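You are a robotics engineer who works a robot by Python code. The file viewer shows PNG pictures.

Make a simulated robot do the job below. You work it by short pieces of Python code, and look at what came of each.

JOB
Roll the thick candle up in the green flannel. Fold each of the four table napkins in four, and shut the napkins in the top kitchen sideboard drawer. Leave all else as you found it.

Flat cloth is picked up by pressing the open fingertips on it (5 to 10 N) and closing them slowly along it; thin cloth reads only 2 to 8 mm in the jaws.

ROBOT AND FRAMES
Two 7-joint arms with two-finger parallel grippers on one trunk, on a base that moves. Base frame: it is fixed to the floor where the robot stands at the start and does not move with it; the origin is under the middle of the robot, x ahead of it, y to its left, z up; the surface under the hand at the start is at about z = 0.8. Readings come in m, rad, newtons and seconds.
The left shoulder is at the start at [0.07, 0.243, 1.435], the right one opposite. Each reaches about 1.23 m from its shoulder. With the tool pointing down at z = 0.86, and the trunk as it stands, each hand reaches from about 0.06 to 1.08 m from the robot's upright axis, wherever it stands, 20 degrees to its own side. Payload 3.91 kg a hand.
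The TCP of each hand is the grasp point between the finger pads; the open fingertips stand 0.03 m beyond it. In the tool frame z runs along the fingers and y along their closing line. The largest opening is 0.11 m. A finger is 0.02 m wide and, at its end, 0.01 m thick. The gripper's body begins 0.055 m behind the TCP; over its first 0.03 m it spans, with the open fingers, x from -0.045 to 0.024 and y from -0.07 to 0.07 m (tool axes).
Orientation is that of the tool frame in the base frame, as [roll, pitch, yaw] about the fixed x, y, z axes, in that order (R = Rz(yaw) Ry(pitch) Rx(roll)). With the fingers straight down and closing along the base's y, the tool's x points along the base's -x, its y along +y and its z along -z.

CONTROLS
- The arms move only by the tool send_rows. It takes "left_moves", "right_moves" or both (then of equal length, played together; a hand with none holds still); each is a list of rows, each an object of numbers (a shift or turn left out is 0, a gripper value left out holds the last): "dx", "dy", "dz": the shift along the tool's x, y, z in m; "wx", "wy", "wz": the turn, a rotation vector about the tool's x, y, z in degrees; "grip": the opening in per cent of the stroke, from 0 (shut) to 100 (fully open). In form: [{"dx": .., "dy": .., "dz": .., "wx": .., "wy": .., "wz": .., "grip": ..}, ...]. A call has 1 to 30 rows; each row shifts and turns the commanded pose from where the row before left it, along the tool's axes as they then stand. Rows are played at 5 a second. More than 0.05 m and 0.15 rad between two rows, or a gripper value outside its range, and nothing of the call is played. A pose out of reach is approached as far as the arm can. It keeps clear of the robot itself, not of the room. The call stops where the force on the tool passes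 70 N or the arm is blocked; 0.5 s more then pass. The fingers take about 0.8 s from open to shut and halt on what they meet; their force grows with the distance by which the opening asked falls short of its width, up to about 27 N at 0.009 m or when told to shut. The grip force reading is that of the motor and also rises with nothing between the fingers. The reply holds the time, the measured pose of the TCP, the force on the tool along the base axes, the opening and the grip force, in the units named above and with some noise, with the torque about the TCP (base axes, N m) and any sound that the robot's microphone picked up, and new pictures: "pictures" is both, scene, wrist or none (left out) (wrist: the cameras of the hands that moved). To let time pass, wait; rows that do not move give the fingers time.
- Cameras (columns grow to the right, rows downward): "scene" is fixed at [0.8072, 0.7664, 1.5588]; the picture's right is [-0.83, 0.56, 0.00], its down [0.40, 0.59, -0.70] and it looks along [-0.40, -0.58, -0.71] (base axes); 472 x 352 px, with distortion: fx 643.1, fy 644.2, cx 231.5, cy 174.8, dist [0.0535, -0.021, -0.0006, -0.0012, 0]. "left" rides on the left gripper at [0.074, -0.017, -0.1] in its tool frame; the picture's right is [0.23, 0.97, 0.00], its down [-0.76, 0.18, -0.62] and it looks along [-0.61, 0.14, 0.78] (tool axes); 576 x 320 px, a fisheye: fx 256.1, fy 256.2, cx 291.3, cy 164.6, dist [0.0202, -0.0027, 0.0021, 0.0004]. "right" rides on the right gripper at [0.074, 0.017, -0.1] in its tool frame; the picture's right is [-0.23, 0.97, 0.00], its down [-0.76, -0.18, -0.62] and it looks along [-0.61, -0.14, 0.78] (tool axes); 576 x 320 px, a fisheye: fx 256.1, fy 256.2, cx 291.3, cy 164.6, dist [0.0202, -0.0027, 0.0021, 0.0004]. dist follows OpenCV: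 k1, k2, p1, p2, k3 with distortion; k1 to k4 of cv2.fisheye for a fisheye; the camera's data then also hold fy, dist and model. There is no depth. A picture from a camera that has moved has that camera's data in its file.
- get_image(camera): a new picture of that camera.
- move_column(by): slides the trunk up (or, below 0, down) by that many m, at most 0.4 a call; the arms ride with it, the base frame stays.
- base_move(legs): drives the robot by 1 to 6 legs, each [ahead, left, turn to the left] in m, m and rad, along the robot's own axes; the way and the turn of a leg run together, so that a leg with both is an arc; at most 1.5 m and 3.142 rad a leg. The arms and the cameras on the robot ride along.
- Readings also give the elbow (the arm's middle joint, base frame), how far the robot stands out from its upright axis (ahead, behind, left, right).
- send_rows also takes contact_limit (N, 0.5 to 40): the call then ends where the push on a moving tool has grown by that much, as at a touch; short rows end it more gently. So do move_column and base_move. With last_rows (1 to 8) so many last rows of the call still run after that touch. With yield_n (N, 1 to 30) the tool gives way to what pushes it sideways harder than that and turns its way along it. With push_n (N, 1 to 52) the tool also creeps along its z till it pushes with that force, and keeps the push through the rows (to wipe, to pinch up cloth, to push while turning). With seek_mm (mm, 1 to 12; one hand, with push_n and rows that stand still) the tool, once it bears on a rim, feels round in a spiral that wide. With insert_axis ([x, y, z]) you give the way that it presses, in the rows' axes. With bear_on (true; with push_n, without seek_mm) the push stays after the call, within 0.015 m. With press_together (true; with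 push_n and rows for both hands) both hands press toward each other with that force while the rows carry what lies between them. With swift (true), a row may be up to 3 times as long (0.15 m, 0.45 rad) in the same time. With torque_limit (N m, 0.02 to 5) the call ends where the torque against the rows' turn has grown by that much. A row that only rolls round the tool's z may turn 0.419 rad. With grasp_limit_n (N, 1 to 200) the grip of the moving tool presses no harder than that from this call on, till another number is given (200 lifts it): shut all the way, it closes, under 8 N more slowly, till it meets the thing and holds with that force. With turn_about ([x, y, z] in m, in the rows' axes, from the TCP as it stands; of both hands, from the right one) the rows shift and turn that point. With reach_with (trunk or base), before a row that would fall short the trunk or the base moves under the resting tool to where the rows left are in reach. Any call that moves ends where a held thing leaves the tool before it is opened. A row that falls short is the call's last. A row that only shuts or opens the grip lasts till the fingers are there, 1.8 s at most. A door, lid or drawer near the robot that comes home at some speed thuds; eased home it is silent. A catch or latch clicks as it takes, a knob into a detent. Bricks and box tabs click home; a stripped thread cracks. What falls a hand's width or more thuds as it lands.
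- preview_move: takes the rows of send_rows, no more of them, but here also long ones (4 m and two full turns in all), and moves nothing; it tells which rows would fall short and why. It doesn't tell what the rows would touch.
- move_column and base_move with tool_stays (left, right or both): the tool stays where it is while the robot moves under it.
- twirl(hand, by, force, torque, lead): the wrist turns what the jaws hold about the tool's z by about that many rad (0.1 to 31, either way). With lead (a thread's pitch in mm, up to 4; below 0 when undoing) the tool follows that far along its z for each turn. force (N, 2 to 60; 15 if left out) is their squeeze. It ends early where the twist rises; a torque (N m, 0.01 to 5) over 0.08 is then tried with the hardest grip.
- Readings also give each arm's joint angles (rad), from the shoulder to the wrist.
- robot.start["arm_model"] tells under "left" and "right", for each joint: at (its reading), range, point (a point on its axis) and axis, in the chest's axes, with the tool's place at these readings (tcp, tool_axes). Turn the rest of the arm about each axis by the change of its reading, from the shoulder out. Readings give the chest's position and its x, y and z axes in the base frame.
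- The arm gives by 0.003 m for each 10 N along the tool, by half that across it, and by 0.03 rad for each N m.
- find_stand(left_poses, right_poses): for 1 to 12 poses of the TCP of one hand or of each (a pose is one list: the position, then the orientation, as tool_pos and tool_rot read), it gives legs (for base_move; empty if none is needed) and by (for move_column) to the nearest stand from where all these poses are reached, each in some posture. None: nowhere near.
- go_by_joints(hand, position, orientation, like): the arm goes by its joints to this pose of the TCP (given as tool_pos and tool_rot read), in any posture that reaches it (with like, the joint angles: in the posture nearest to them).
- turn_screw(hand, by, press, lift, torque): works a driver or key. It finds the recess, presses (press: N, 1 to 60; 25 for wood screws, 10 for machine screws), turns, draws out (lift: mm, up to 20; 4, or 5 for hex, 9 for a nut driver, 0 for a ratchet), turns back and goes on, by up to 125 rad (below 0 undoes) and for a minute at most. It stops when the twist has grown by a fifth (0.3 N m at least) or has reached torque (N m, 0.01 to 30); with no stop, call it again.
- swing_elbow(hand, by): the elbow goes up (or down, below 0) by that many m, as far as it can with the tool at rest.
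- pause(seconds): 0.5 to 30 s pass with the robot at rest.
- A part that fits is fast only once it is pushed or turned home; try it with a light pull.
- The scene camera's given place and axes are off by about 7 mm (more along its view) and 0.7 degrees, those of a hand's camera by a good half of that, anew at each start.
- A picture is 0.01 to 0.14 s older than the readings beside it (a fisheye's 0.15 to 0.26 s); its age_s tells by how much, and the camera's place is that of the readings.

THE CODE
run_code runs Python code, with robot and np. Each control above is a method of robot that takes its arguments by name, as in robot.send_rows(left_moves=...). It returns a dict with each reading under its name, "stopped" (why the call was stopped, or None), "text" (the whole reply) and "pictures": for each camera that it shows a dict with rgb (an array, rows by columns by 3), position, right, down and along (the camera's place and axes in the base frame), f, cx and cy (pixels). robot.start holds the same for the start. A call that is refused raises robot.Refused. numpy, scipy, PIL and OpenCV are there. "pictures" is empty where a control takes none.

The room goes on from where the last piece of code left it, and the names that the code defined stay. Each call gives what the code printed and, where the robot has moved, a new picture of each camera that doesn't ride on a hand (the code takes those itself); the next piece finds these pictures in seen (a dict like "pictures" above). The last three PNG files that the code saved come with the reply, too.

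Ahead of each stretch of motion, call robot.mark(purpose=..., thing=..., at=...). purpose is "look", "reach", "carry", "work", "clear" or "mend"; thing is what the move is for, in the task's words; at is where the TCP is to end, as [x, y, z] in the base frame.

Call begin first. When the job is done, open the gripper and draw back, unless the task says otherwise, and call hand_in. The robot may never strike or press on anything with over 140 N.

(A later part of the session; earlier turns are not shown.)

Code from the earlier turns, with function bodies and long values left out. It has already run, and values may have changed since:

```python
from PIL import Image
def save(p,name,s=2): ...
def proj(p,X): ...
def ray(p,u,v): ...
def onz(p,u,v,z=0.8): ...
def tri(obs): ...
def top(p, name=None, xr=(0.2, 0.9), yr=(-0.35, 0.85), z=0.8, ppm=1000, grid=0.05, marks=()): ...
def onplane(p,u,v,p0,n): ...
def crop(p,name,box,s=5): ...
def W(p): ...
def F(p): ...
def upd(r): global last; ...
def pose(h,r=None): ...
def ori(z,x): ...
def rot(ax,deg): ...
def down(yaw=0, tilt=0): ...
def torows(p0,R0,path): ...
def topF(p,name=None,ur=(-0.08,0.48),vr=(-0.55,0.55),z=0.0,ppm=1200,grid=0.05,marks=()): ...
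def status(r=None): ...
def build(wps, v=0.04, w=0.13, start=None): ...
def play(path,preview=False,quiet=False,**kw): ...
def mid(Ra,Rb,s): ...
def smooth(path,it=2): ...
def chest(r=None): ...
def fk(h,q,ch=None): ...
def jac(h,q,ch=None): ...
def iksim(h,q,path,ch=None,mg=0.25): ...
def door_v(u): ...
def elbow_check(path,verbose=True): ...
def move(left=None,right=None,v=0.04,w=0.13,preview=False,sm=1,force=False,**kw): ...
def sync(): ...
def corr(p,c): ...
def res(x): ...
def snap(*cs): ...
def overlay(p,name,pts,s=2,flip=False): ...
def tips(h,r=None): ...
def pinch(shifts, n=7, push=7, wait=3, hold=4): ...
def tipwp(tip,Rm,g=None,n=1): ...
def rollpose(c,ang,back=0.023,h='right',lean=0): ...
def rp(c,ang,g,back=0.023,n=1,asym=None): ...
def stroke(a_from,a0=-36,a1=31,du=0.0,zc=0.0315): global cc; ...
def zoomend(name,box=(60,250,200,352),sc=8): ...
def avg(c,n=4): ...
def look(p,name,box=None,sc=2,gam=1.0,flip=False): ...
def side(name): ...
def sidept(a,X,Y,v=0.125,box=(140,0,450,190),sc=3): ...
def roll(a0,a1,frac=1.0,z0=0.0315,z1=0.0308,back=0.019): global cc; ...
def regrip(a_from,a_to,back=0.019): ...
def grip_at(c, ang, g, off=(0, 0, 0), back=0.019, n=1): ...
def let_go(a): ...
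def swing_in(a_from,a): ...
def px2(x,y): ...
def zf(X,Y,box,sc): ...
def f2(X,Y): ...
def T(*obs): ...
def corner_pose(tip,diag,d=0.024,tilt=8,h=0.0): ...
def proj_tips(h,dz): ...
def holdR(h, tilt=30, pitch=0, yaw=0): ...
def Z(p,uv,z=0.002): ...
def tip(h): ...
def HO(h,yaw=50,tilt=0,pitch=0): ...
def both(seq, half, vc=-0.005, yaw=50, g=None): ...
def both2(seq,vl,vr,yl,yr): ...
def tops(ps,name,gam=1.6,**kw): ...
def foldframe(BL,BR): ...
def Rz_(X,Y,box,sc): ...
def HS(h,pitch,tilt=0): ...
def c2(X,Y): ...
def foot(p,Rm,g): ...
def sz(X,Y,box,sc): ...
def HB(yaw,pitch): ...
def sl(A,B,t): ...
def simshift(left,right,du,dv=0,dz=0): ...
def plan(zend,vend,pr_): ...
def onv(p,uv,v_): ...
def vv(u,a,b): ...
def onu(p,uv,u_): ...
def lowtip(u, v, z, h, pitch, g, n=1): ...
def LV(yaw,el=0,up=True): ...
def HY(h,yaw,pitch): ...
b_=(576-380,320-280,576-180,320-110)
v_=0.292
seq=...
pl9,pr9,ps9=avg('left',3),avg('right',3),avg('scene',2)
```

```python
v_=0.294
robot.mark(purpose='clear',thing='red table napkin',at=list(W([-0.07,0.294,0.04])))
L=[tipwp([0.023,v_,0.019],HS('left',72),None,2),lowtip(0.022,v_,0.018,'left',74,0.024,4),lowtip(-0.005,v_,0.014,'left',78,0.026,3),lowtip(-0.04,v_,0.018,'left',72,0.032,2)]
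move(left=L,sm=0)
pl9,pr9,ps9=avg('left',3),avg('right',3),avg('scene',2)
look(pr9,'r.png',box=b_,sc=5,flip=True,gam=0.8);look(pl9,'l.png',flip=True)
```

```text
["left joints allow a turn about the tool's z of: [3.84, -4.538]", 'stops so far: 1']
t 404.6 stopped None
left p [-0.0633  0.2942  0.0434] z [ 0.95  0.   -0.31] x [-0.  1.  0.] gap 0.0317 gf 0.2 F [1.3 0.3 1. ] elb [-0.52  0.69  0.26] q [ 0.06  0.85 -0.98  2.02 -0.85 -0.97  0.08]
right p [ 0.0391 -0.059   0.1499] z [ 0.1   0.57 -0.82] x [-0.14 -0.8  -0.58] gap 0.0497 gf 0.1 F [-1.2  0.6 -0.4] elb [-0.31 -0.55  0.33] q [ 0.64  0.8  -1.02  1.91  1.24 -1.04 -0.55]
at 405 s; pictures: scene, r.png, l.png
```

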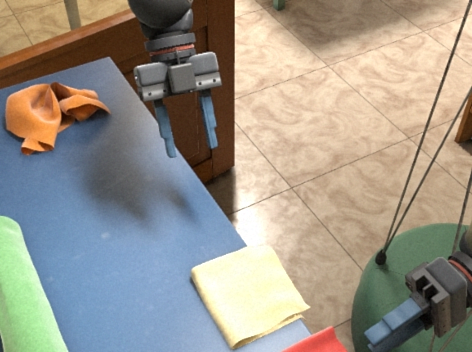

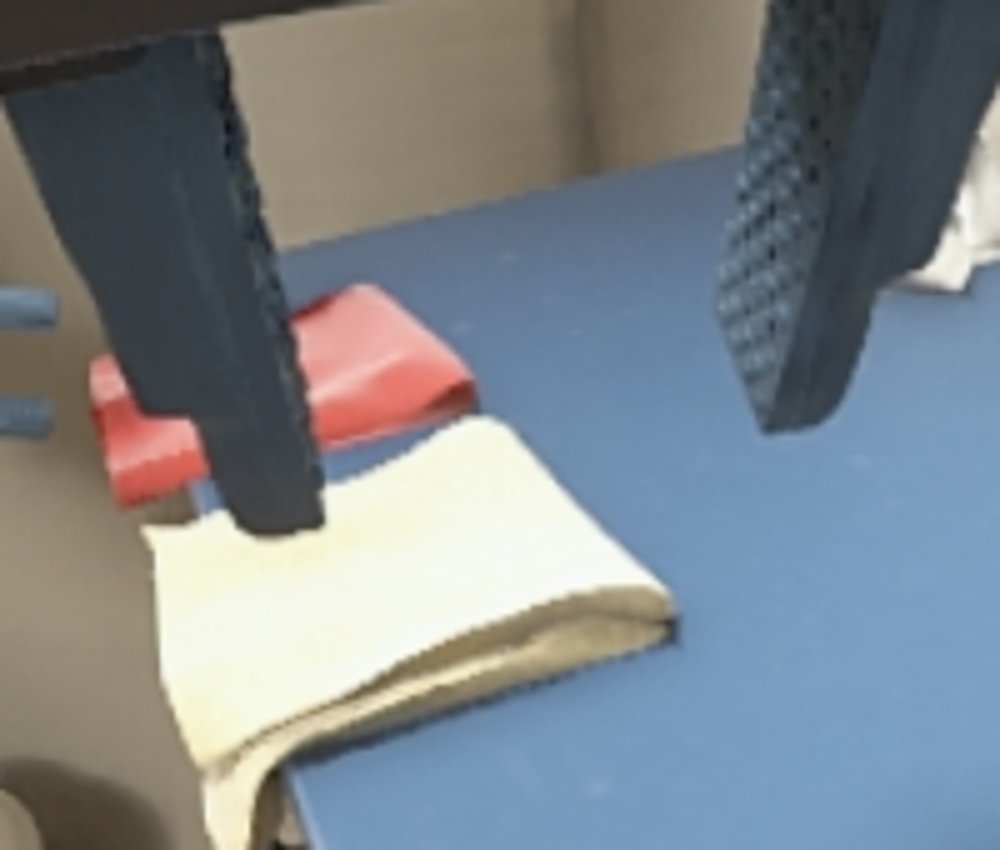

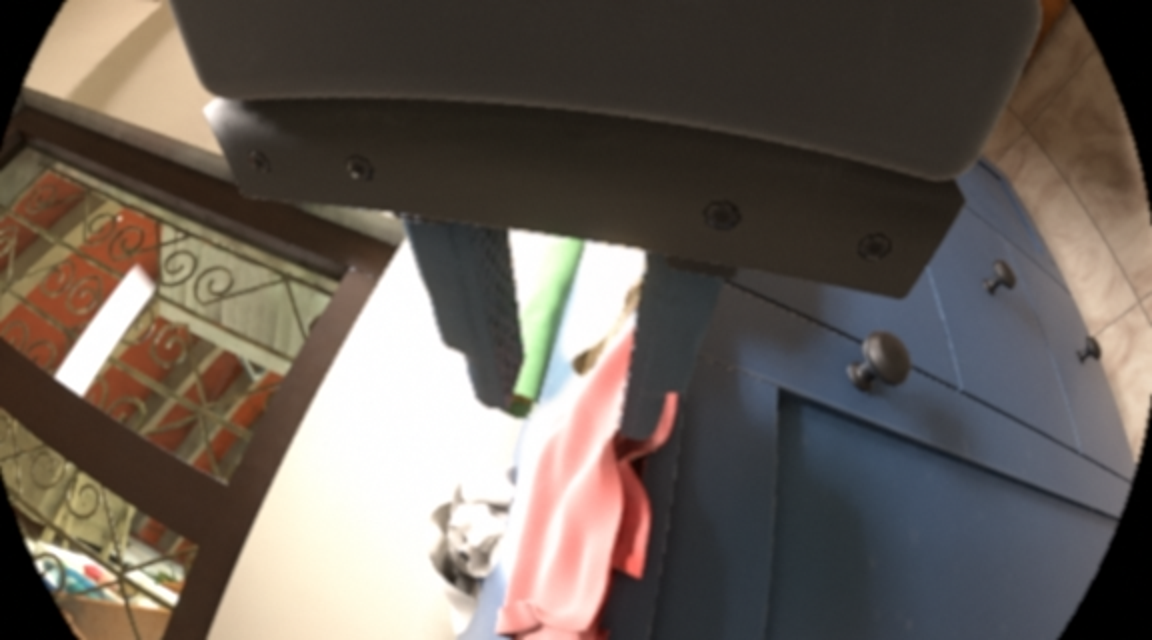

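```python
L=[tipwp([-0.05,0.295,0.07],sl(HS('left',72),down(-50,20),0.4),0.036,3),tipwp([0.03,0.30,0.125],down(-50,15),0.036,5)]
move(left=L,preview=True)
robot.mark(purpose='reach',thing='white table napkin',at=list(W([0.25,0.3,0.15])))
move(left=L)
pl9=avg('left',4);pr9=avg('right',3)
look(pl9,'l.png',flip=True);topF(pl9,'t.png',ur=(-0.06,0.2),vr=(0.15,0.45),ppm=2800,grid=0.05,z=0.005);look(pr9,'r.png',box=b_,sc=5,flip=True,gam=0.8)
```

```text
left elbow clearance 0.14 at [-0.47  0.71  0.29] end [-0.37  0.68  0.3 ] minz 0.26 q_end [ 0.45  0.83 -0.75  1.98  0.93 -1.42 -0.07] least margin j4 0.33
12 rows: every row is in reach
   ["left joints allow a turn about the tool's z of: [3.142, -4.014]", 'stops so far: 1']
t 407.4 stopped None
left p [0.026  0.3055 0.1538] z [ 0.16 -0.2  -0.97] x [-0.62  0.74 -0.26] gap 0.0356 gf 0.0 F [0.5 0.2 0. ] elb [-0.38  0.69  0.3 ] q [ 0.43  0.83 -0.74  2.01  0.92 -1.44 -0.06]
right p [ 0.0399 -0.0587  0.1496] z [ 0.1   0.57 -0.82] x [-0.14 -0.8  -0.58] gap 0.0497 gf 0.0 F [-1.3  0.6 -0.5] elb [-0.31 -0.55  0.33] q [ 0.63  0.8  -1.02  1.92  1.24 -1.04 -0.55]
at 407 s; pictures: scene, l.png, t.png, r.png
```

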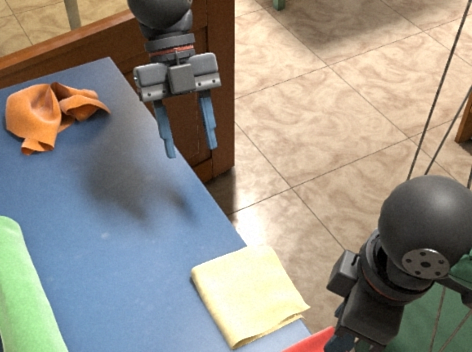

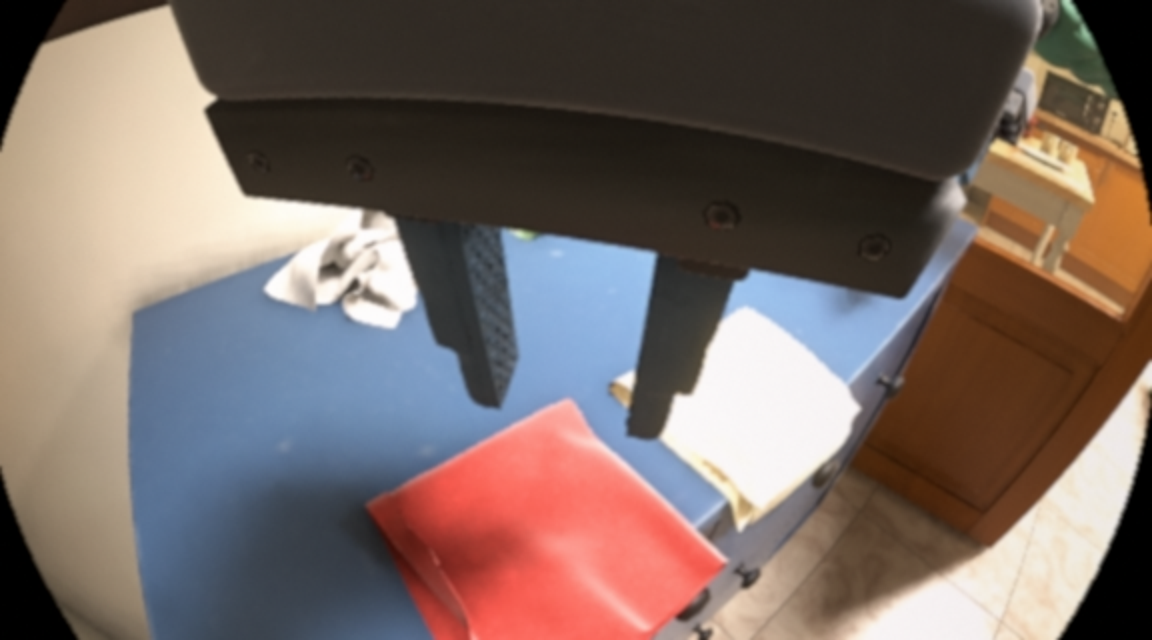

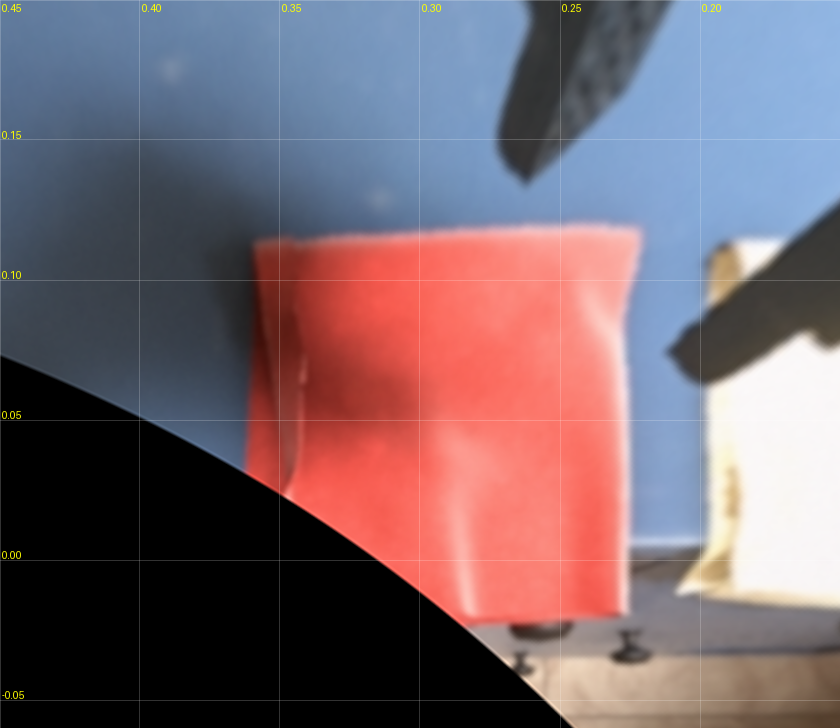

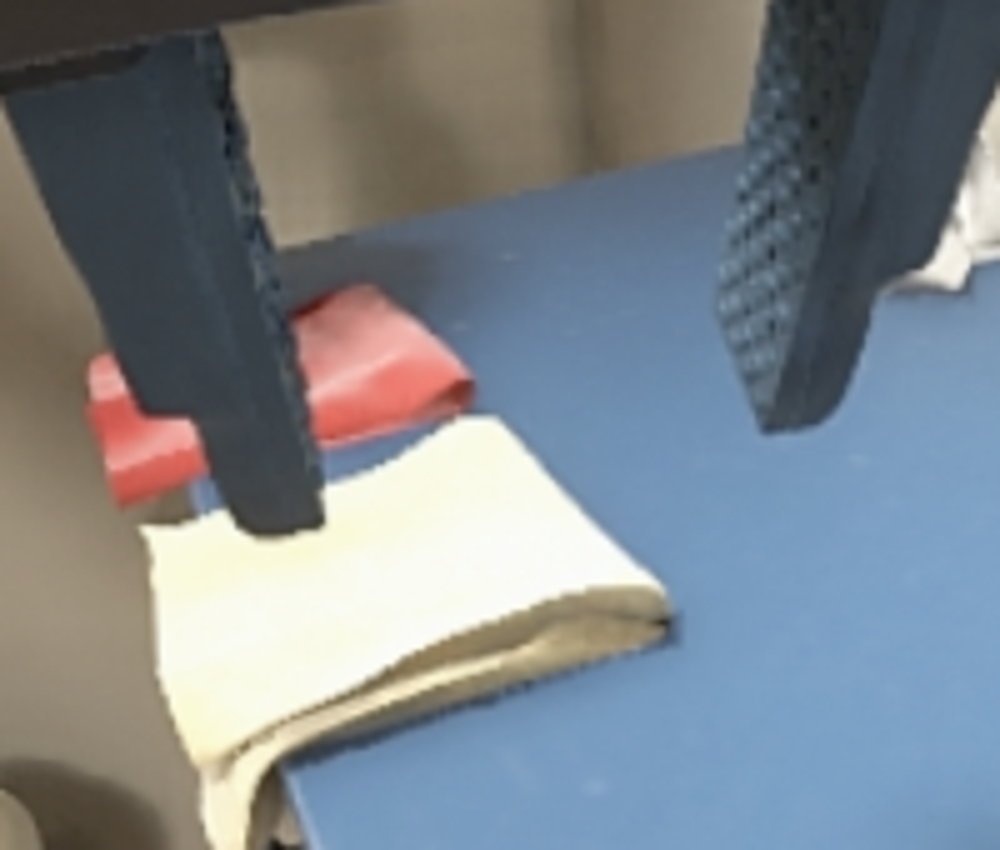

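```python
for p,R in [([0.02,-0.30,0.13],down(0,15)),([0.02,-0.30,0.13],down(-30,15)),([0.07,-0.33,0.035],down(-20,5)),([0.07,-0.33,0.035],down(60,5))]:
    print(p);move(right=[(np.array(p),R,0.036,1)],preview=True)
for p,R in [([0.02,-0.29,0.14],down(-30,15)),([0.07,-0.33,0.035],down(-20,5))]:
    print(p);move(left=[(np.array([0.05,0.1,0.17]),R,0.036,1),(np.array(p),R,0.036,1)],right=[(np.array([-0.13,-0.15,0.10]),down(35,68),0.045,1)],preview=True)
```

```text
[0.02, -0.3, 0.13]
   right elbow clearance 0.16 at [-0.4  -0.63  0.36] end [-0.4  -0.63  0.36] minz 0.33 q_end [ 0.45  1.01 -0.83  1.99  0.79 -1.33  0.81] least margin j4 0.51
12 rows: every row is in reach
[0.02, -0.3, 0.13]
   right elbow clearance 0.19 at [-0.4  -0.6   0.32] end [-0.41 -0.6   0.32] minz 0.32 q_end [ 0.38  0.91 -0.72  1.98  0.67 -1.53  1.28] least margin j6 0.47
15 rows: every row is in reach
[0.07, -0.33, 0.035]
   right elbow clearance 0.20 at [-0.36 -0.58  0.32] end [-0.37 -0.58  0.31] minz 0.31 q_end [ 0.48  0.87 -0.84  1.68  0.85 -1.38  0.96] least margin j4 0.61
14 rows: every row is in reach
[0.07, -0.33, 0.035]
   right elbow clearance 0.17 at [-0.34 -0.61  0.37] end [-0.34 -0.61  0.37] minz 0.33 q_end [ 0.65  0.95 -1.09  1.65  1.08 -1.23 -0.42] least margin j4 0.63
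8 rows: every row is in reach
[0.02, -0.29, 0.14]
   left elbow clearance 0.19 at [-0.36  0.66  0.29] end [-0.22  0.19  0.23] minz 0.20 q_end [ 0.67 -0.15 -1.12  1.41  0.39 -1.61  0.65] least margin j2 0.25
   right elbow clearance 0.19 at [-0.45 -0.61  0.31] end [-0.67 -0.55  0.25] minz 0.25 q_end [-0.36  0.76 -0.4   2.18  0.27 -0.31  0.22] least margin j4 0.33
18 rows: every row is in reach
[0.07, -0.33, 0.035]
   left elbow clearance 0.19 at [-0.36  0.66  0.29] end [-0.15  0.12  0.33] minz 0.23 q_end [ 0.93 -0.27 -1.46  0.91  0.84 -1.35  0.86] least margin j2 0.13
   right elbow clearance 0.19 at [-0.45 -0.61  0.31] end [-0.67 -0.55  0.25] minz 0.25 q_end [-0.36  0.76 -0.4   2.18  0.27 -0.31  0.22] least margin j4 0.33
20 rows: every row is in reach
at 407 s; pictures: scene
```

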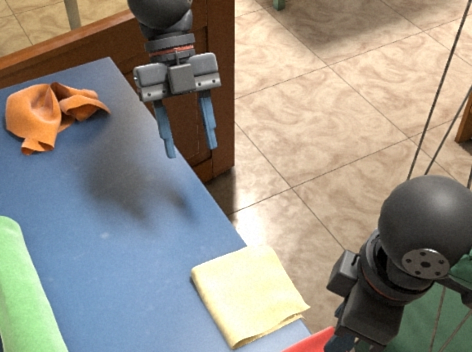

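```python
Rr=[(np.array([0.03,-0.305,0.135]),down(-8,14),0.036,1)]
L=[(np.array([-0.03,0.17,0.15]),down(-50,62),0.04,1)]
move(left=L,right=Rr,preview=True)
robot.mark(purpose='reach',thing='orange table napkin',at=list(W(Rr[-1][0])))
move(left=L,right=Rr)
pl1,pr1,ps1=avg('left',3),avg('right',6),avg('scene',5)
look(pr1,'r.png',flip=True);look(ps1,'s.png',box=(0,40,150,170),sc=7);look(pl1,'l.png',flip=True)
```

```text
left elbow clearance 0.17 at [-0.38  0.68  0.3 ] end [-0.5   0.64  0.22] minz 0.22 q_end [ 0.07  0.72 -0.62  2.11  0.74 -0.59 -0.13] least margin j4 0.40
   right elbow clearance 0.17 at [-0.4  -0.62  0.36] end [-0.4  -0.62  0.36] minz 0.32 q_end [ 0.46  0.99 -0.81  1.97  0.79 -1.39  0.92] least margin j4 0.52
13 rows: every row is in reach
   ["left joints allow a turn about the tool's z of: [5.236, -2.967]", "right joints allow a turn about the tool's z of: [3.142, -4.189]", 'stops so far: 1']
t 411.1 stopped None
left p [-0.0306  0.1698  0.1492] z [ 0.57 -0.67 -0.48] x [-0.3   0.37 -0.88] gap 0.0385 gf 0.1 F [0.8 0.6 0.1] elb [-0.5   0.65  0.22] q [ 0.07  0.72 -0.62  2.12  0.71 -0.6  -0.12]
right p [ 0.0296 -0.3053  0.1353] z [ 0.24 -0.03 -0.97] x [-0.96  0.14 -0.24] gap 0.0367 gf 0.1 F [-0.3  1.5  0.1] elb [-0.4  -0.62  0.36] q [ 0.44  1.   -0.8   1.98  0.79 -1.39  0.93]
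at 411 s; pictures: scene, r.png, s.png, l.png
```

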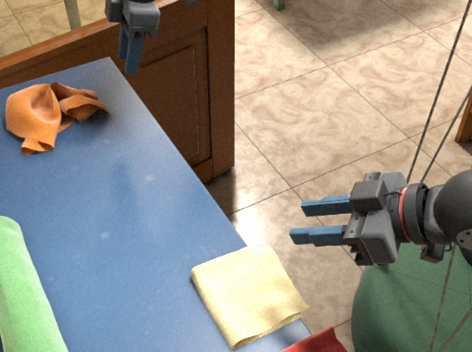

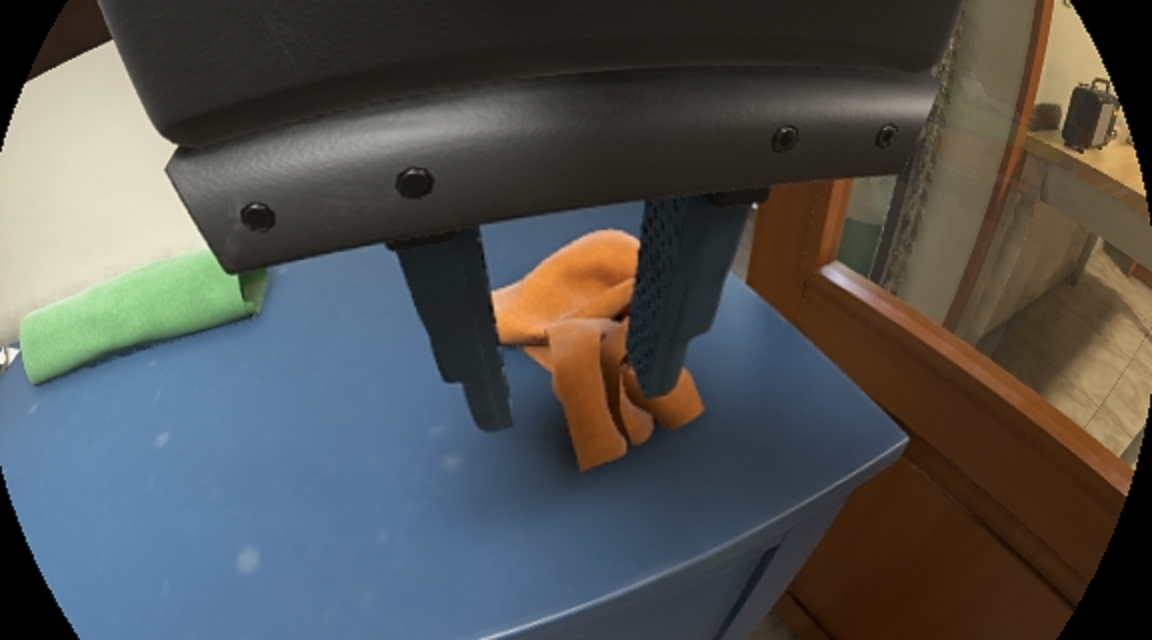

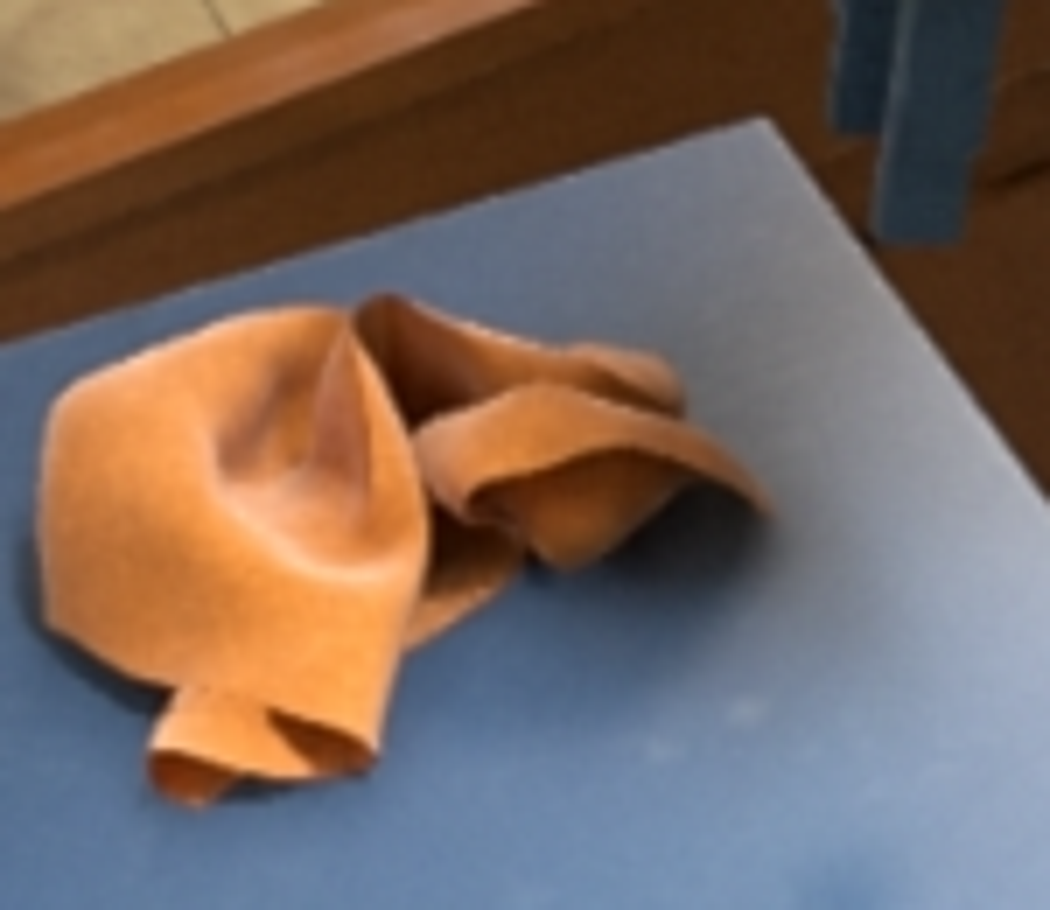

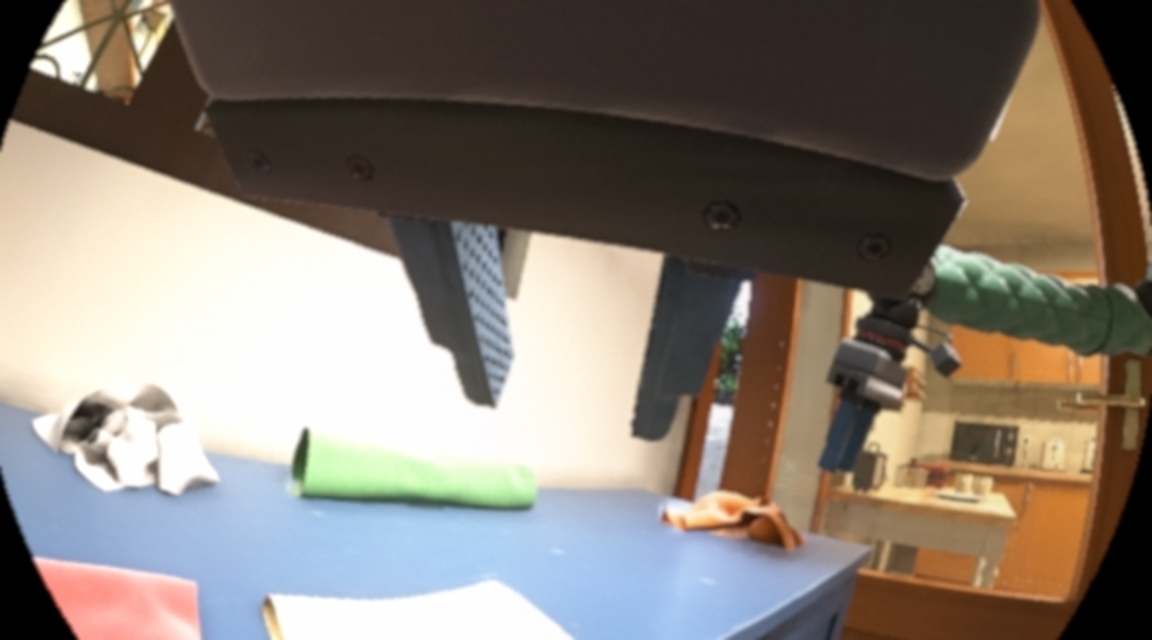

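```python
br=(576-365,320-250,576-240,320-105);look(pr1,'r.png',box=br,sc=8,flip=True,gam=1.1)
bs=(0,40,150,170)
T((pr1,f2(582,471)),(ps1,sz(775,520,bs,7)))
T((pr1,f2(547,326)),(ps1,sz(470,492,bs,7)))
T((pr1,f2(560,395)),(ps1,sz(640,450,bs,7)))
T((pr1,f2(603,345)),(ps1,sz(545,383,bs,7)))
print(Z(pr1,f2(626,452)),Z(pr1,f2(582,471)))
```

```text
[ 0.0781 -0.3238  0.0034] [[np.float64(-0.4), np.float64(1.1)], [np.float64(0.6), np.float64(0.4)]]
[ 0.1513 -0.3336  0.0365] [[np.float64(0.2), np.float64(-0.4)], [np.float64(-0.2), np.float64(-0.2)]]
[ 0.1065 -0.326   0.0339] [[np.float64(-1.4), np.float64(3.7)], [np.float64(1.7), np.float64(1.4)]]
[ 0.1214 -0.3552  0.0418] [[np.float64(-0.8), np.float64(2.0)], [np.float64(0.9), np.float64(0.9)]]
[ 0.0796 -0.3483  0.002 ] [ 0.0779 -0.3233  0.002 ]
at 411 s; pictures: r.png
```

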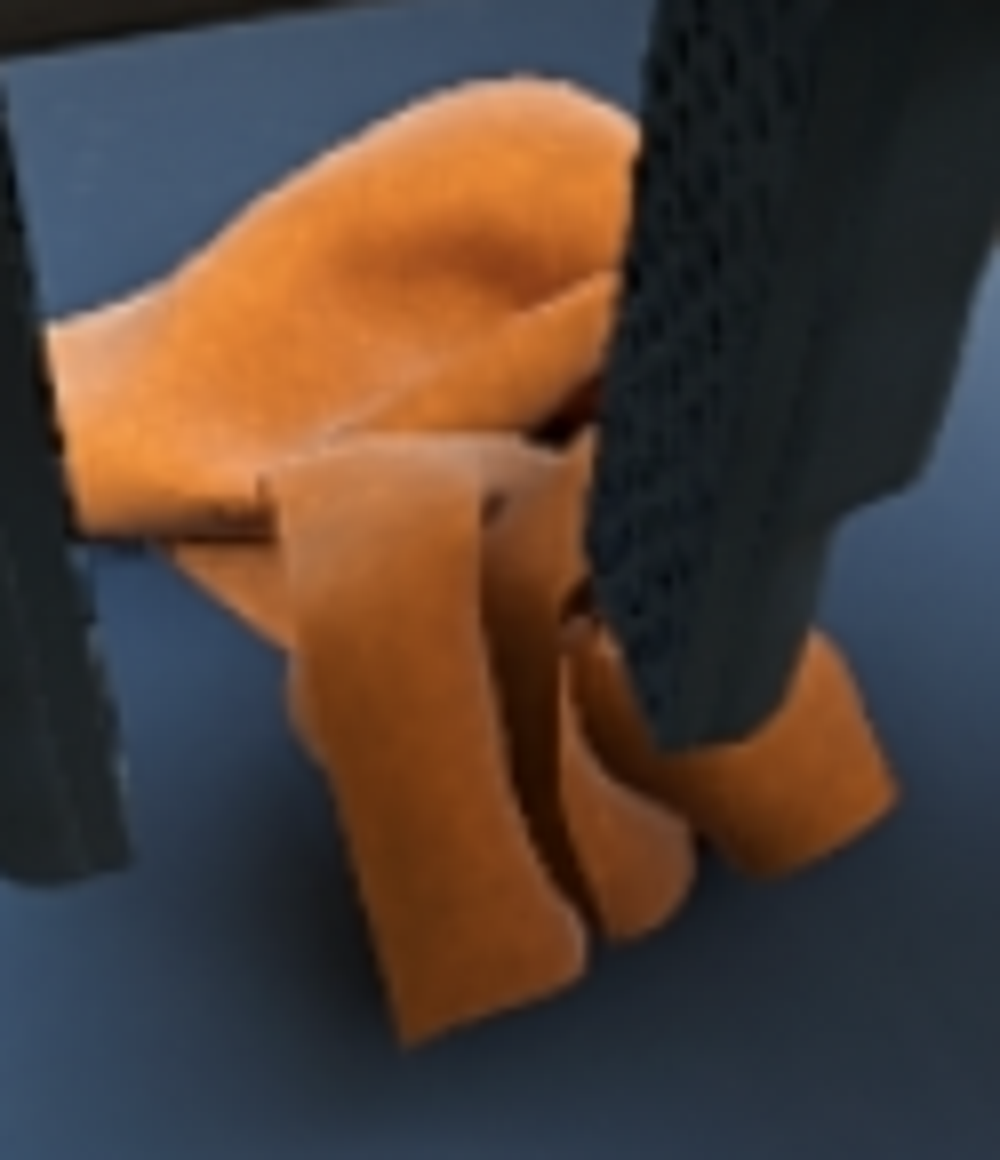

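```python
Rc=down(-82,3)
Rr=[tipwp([0.088,-0.333,0.052],Rc,0.03,1)]
move(right=Rr,preview=True)
robot.mark(purpose='reach',thing='corner of the orange table napkin',at=list(W([0.089,-0.333,0.035])))
move(right=Rr)
pr2=avg('right',4)
overlay(pr2,'r.png',proj_tips('right',0.05),s=2,flip=True)
im=Image.open('r.png').crop((300,150,850,600));im.resize((1100,900),Image.BICUBIC).save('r.png')
```

```text
right elbow clearance 0.17 at [-0.39 -0.61  0.34] end [-0.37 -0.53  0.27] minz 0.27 q_end [ 0.42  0.74 -0.59  1.66  0.78 -1.65  1.92] least margin j6 0.36
10 rows: every row is in reach
   ["right joints allow a turn about the tool's z of: [1.92, -5.236]", 'stops so far: 1']
t 414.0 stopped None
left p [-0.0306  0.1704  0.1493] z [ 0.57 -0.67 -0.47] x [-0.3   0.37 -0.88] gap 0.0385 gf 0.1 F [1.  0.3 0. ] elb [-0.51  0.65  0.22] q [ 0.07  0.73 -0.62  2.12  0.71 -0.6  -0.12]
right p [ 0.0886 -0.3307  0.0821] z [ 0.01 -0.05 -1.  ] x [-0.14  0.99 -0.05] gap 0.0297 gf 0.1 F [-0.   1.3  0. ] elb [-0.37 -0.53  0.27] q [ 0.41  0.75 -0.58  1.68  0.78 -1.65  1.92]
at 414 s; pictures: scene, r.png
```

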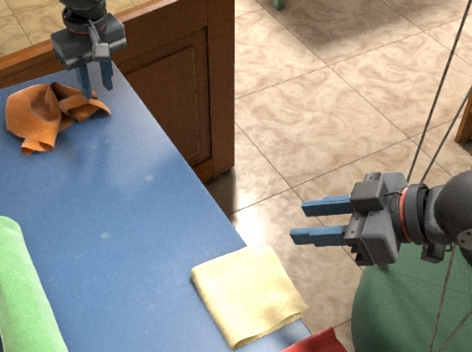

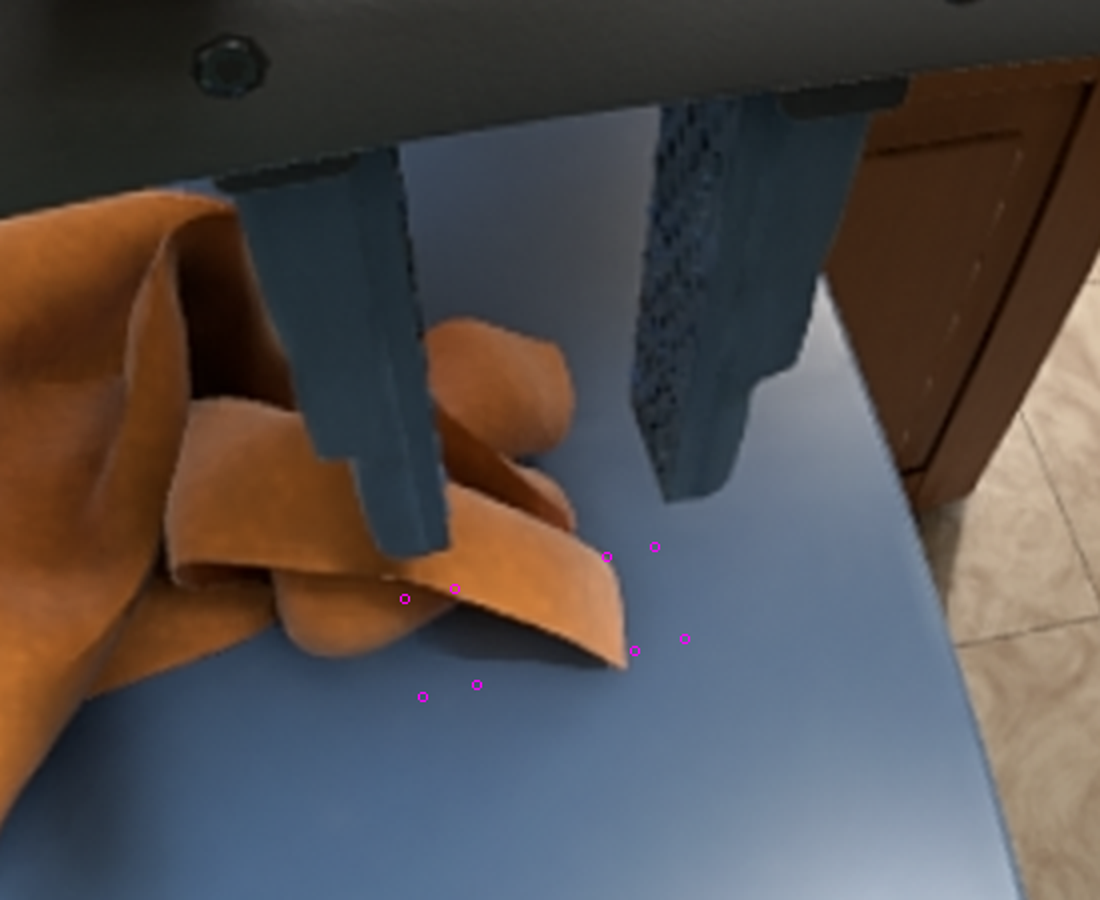

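```python
move(right=[tipwp([0.094,-0.334,0.03],Rc,0.03,2),tipwp([0.093,-0.334,0.007],Rc,0.03,3)],quiet=True)
pr2=avg('right',2);status()
look(pr2,'r.png',box=(576-425,320-300,576-150,320-75),sc=4,flip=True)
```

```text
["right joints allow a turn about the tool's z of: [1.92, -5.236]", 'stops so far: 1']
t 415.6 stopped None
left p [-0.0307  0.1703  0.1494] z [ 0.57 -0.67 -0.47] x [-0.3   0.37 -0.88] gap 0.0385 gf 0.0 F [1.  0.4 0. ] elb [-0.51  0.65  0.22] q [ 0.06  0.72 -0.62  2.12  0.71 -0.6  -0.12]
right p [ 0.0926 -0.3331  0.0371] z [ 0.01 -0.05 -1.  ] x [-0.14  0.99 -0.05] gap 0.0297 gf 0.0 F [0.1 0.8 1. ] elb [-0.37 -0.52  0.26] q [ 0.4   0.72 -0.61  1.61  0.76 -1.58  1.9 ]
at 416 s; pictures: scene, r.png
```

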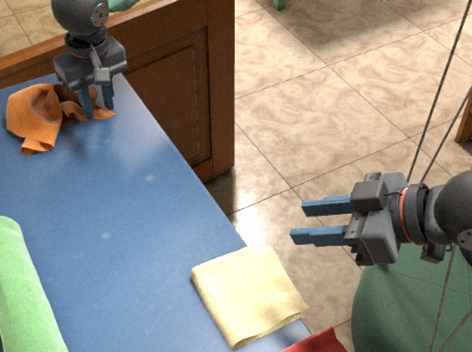

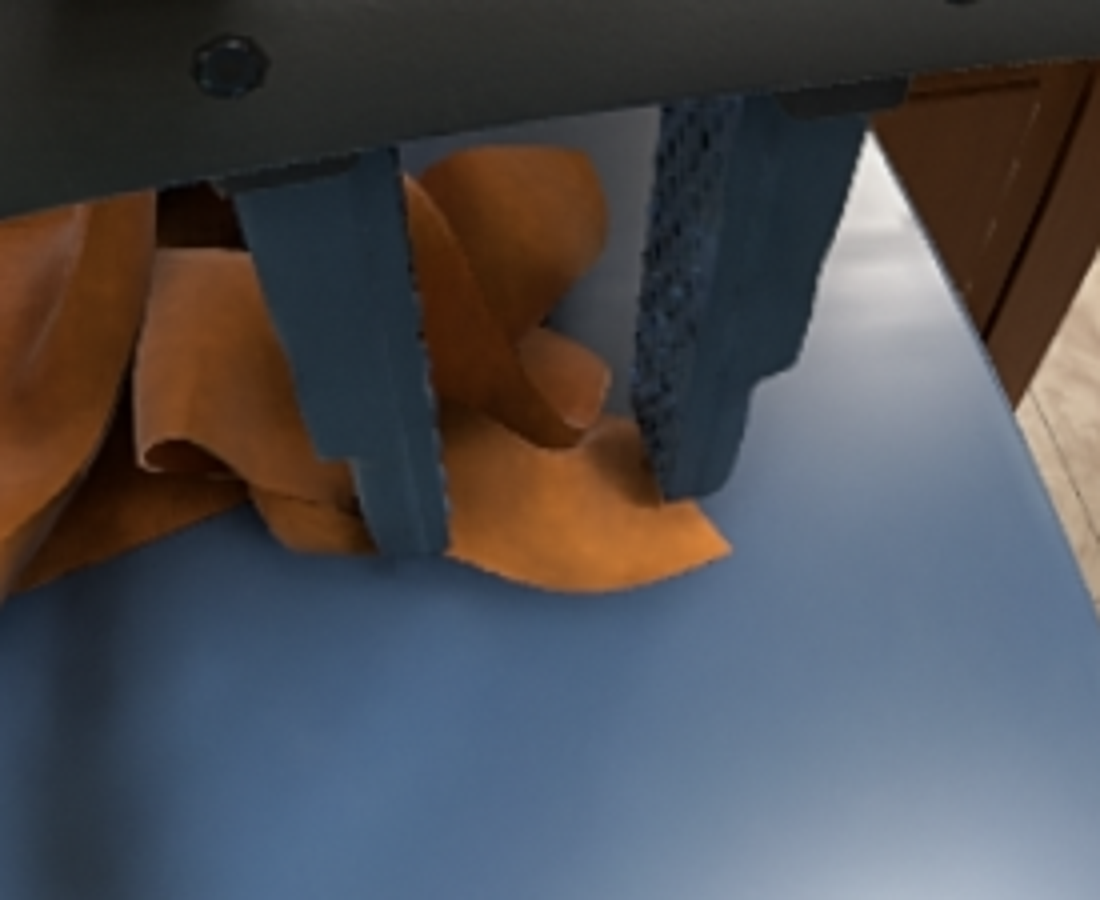

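```python
robot.mark(purpose='work',thing='corner of the orange table napkin',at=list(W([0.093,-0.333,0.031])))
pinch({'right':[0,0,0]},n=6,push=7,wait=4,hold=3)
pr2=avg('right',2)
look(pr2,'r.png',box=(576-425,320-300,576-150,320-75),sc=4,flip=True)
Rr=[tipwp([0.095,-0.32,0.08],down(-70,0)),tipwp([0.11,-0.24,0.20],down(-40,0)),tipwp([0.125,-0.13,0.32],down(0,0)),tipwp([0.13,-0.04,0.39],down(30,0),None,3)]
move(right=Rr,preview=True,v=0.035)
```

```text
t 420.0 stopped None
left p [-0.0309  0.1705  0.1496] z [ 0.57 -0.67 -0.47] x [-0.3   0.37 -0.88] gap 0.0385 gf 0.1 F [0.8 0.4 0. ] elb [-0.5   0.65  0.22] q [ 0.07  0.72 -0.62  2.12  0.71 -0.6  -0.12]
right p [ 0.0932 -0.3326  0.0331] z [ 0.01 -0.05 -1.  ] x [-0.14  0.99 -0.05] gap 0.002 gf 23.2 F [-1.   0.3  8. ] elb [-0.37 -0.52  0.26] q [ 0.39  0.72 -0.6   1.6   0.75 -1.57  1.9 ]
['stops so far: 1']
   right elbow clearance 0.21 at [-0.23 -0.54  0.4 ] end [-0.11 -0.47  0.52] minz 0.26 q_end [ 1.31  0.61 -1.27  1.79  1.39 -1.76  0.6 ] least margin j6 0.25
19 rows: every row is in reach
at 420 s; pictures: scene, r.png
```

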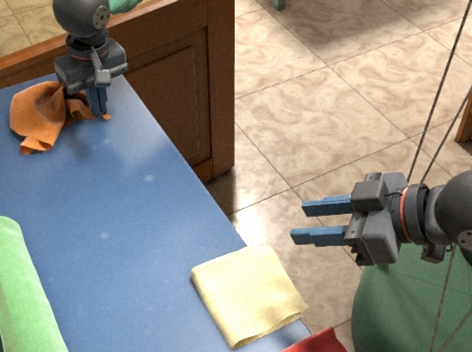

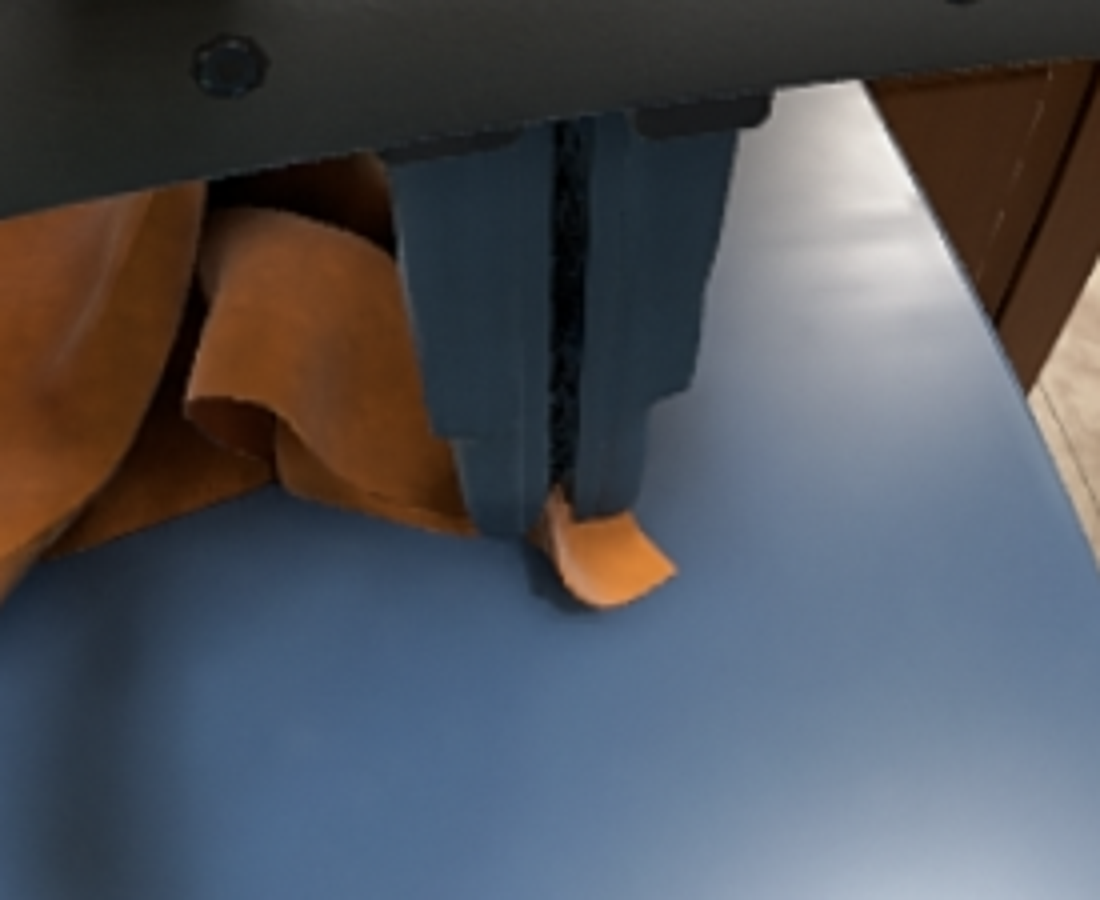

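```python
robot.mark(purpose='carry',thing='orange table napkin',at=list(W(Rr[-1][0])))
move(right=Rr,v=0.035)
upd(robot.pause(seconds=2.0))
pl4,pr4,ps4=avg('left',3),avg('right',3),avg('scene',3)
look(pl4,'l.png',flip=True);look(pr4,'r.png',flip=True);look(ps4,'s.png',box=(0,0,260,260),sc=4,gam=0.8)
```

```text
off right [ 0.0005 -0.0006 -0.0041] 0.005
   ["right joints allow a turn about the tool's z of: [2.443, -3.491]", 'stops so far: 1']
t 424.9 stopped None
left p [-0.0306  0.1716  0.1493] z [ 0.57 -0.67 -0.47] x [-0.3   0.37 -0.88] gap 0.0385 gf 0.0 F [1.1 0.4 0.1] elb [-0.51  0.65  0.22] q [ 0.06  0.73 -0.62  2.13  0.71 -0.6  -0.12]
right p [ 0.1305 -0.0406  0.4159] z [-0. -0. -1.] x [-0.87 -0.5   0.  ] gap 0.0018 gf 22.6 F [-0.   1.1 -0.4] elb [-0.12 -0.47  0.51] q [ 1.28  0.62 -1.23  1.82  1.37 -1.78  0.61]
at 429 s; pictures: scene, l.png, r.png, s.png
```

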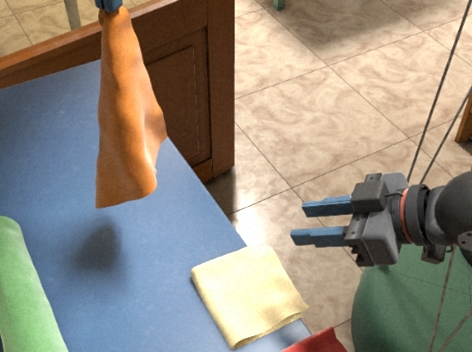

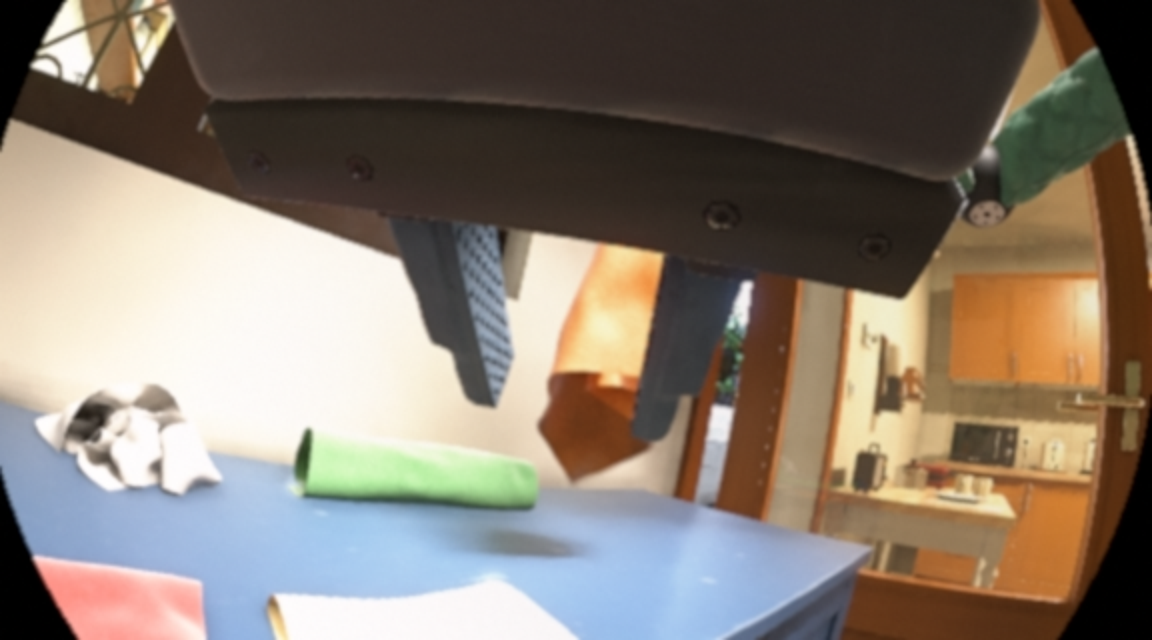

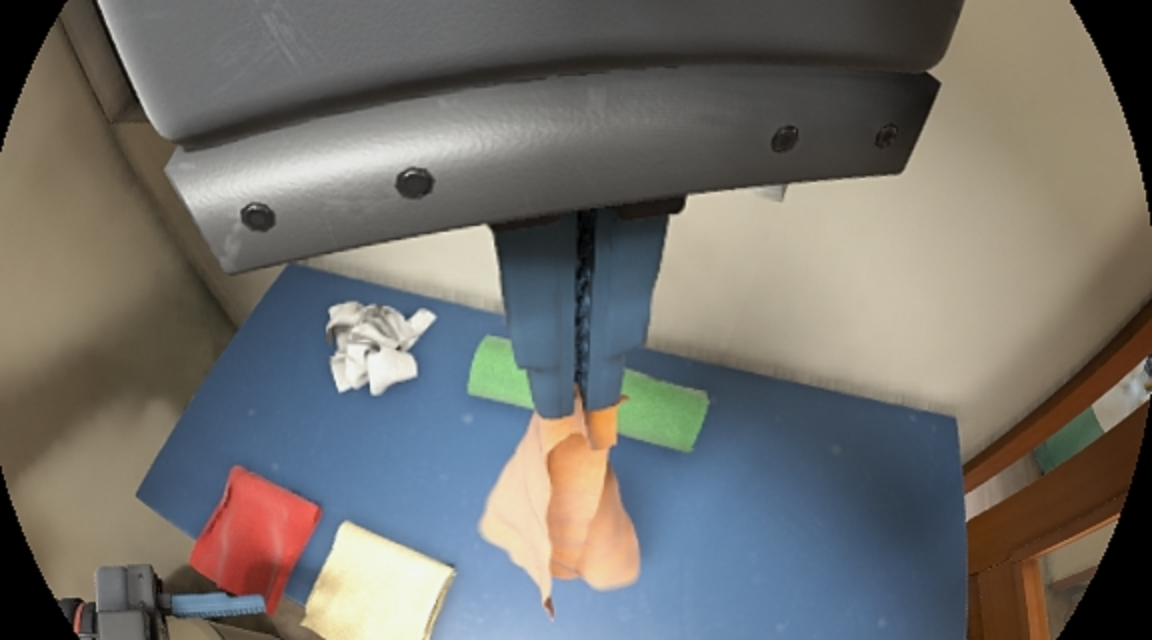

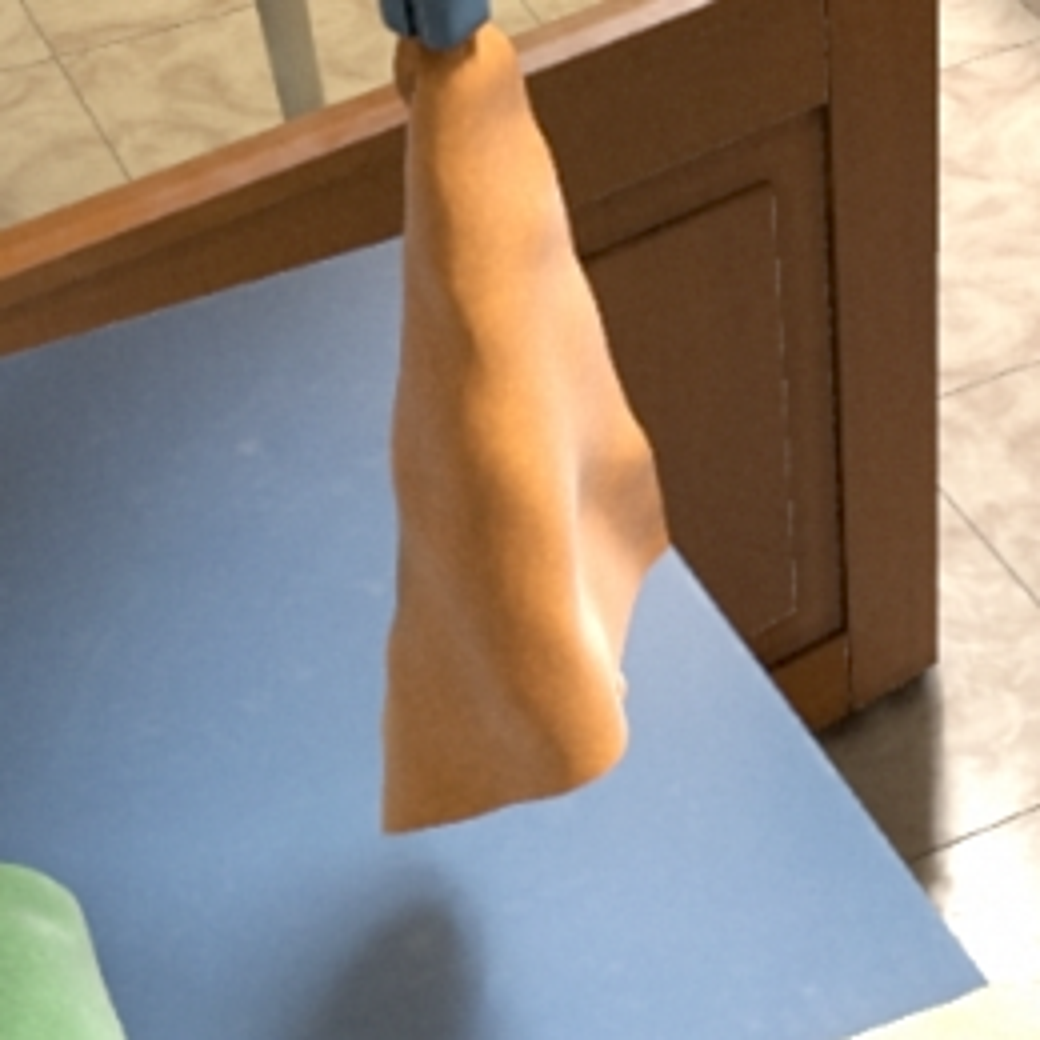

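```python
br=(576-340,0,576-220,320-180);look(pr4,'r.png',box=br,sc=8,flip=True,gam=1.5)
bs=(0,0,260,260)
ct=T((ps4,sz(668,547,bs,4)),(pr4,f2(552,618)))
T((ps4,sz(625,745,bs,4)),(pr4,f2(481,528)),(pl4,f2(553,375)))
T((ps4,sz(385,833,bs,4)),(pl4,f2(574,481)))
```

```text
[ 0.0822 -0.0453  0.1705] [[np.float64(-2.1), np.float64(0.1)], [np.float64(1.4), np.float64(-1.6)]]
[0.1305 0.0231 0.152 ] [[np.float64(-2.3), np.float64(4.5)], [np.float64(0.9), np.float64(-0.8)], [np.float64(-3.9), np.float64(2.1)]]
[ 0.1898 -0.0701  0.0618] [[np.float64(0.2), np.float64(-1.4)], [np.float64(1.0), np.float64(-0.5)]]
at 429 s; pictures: r.png
```

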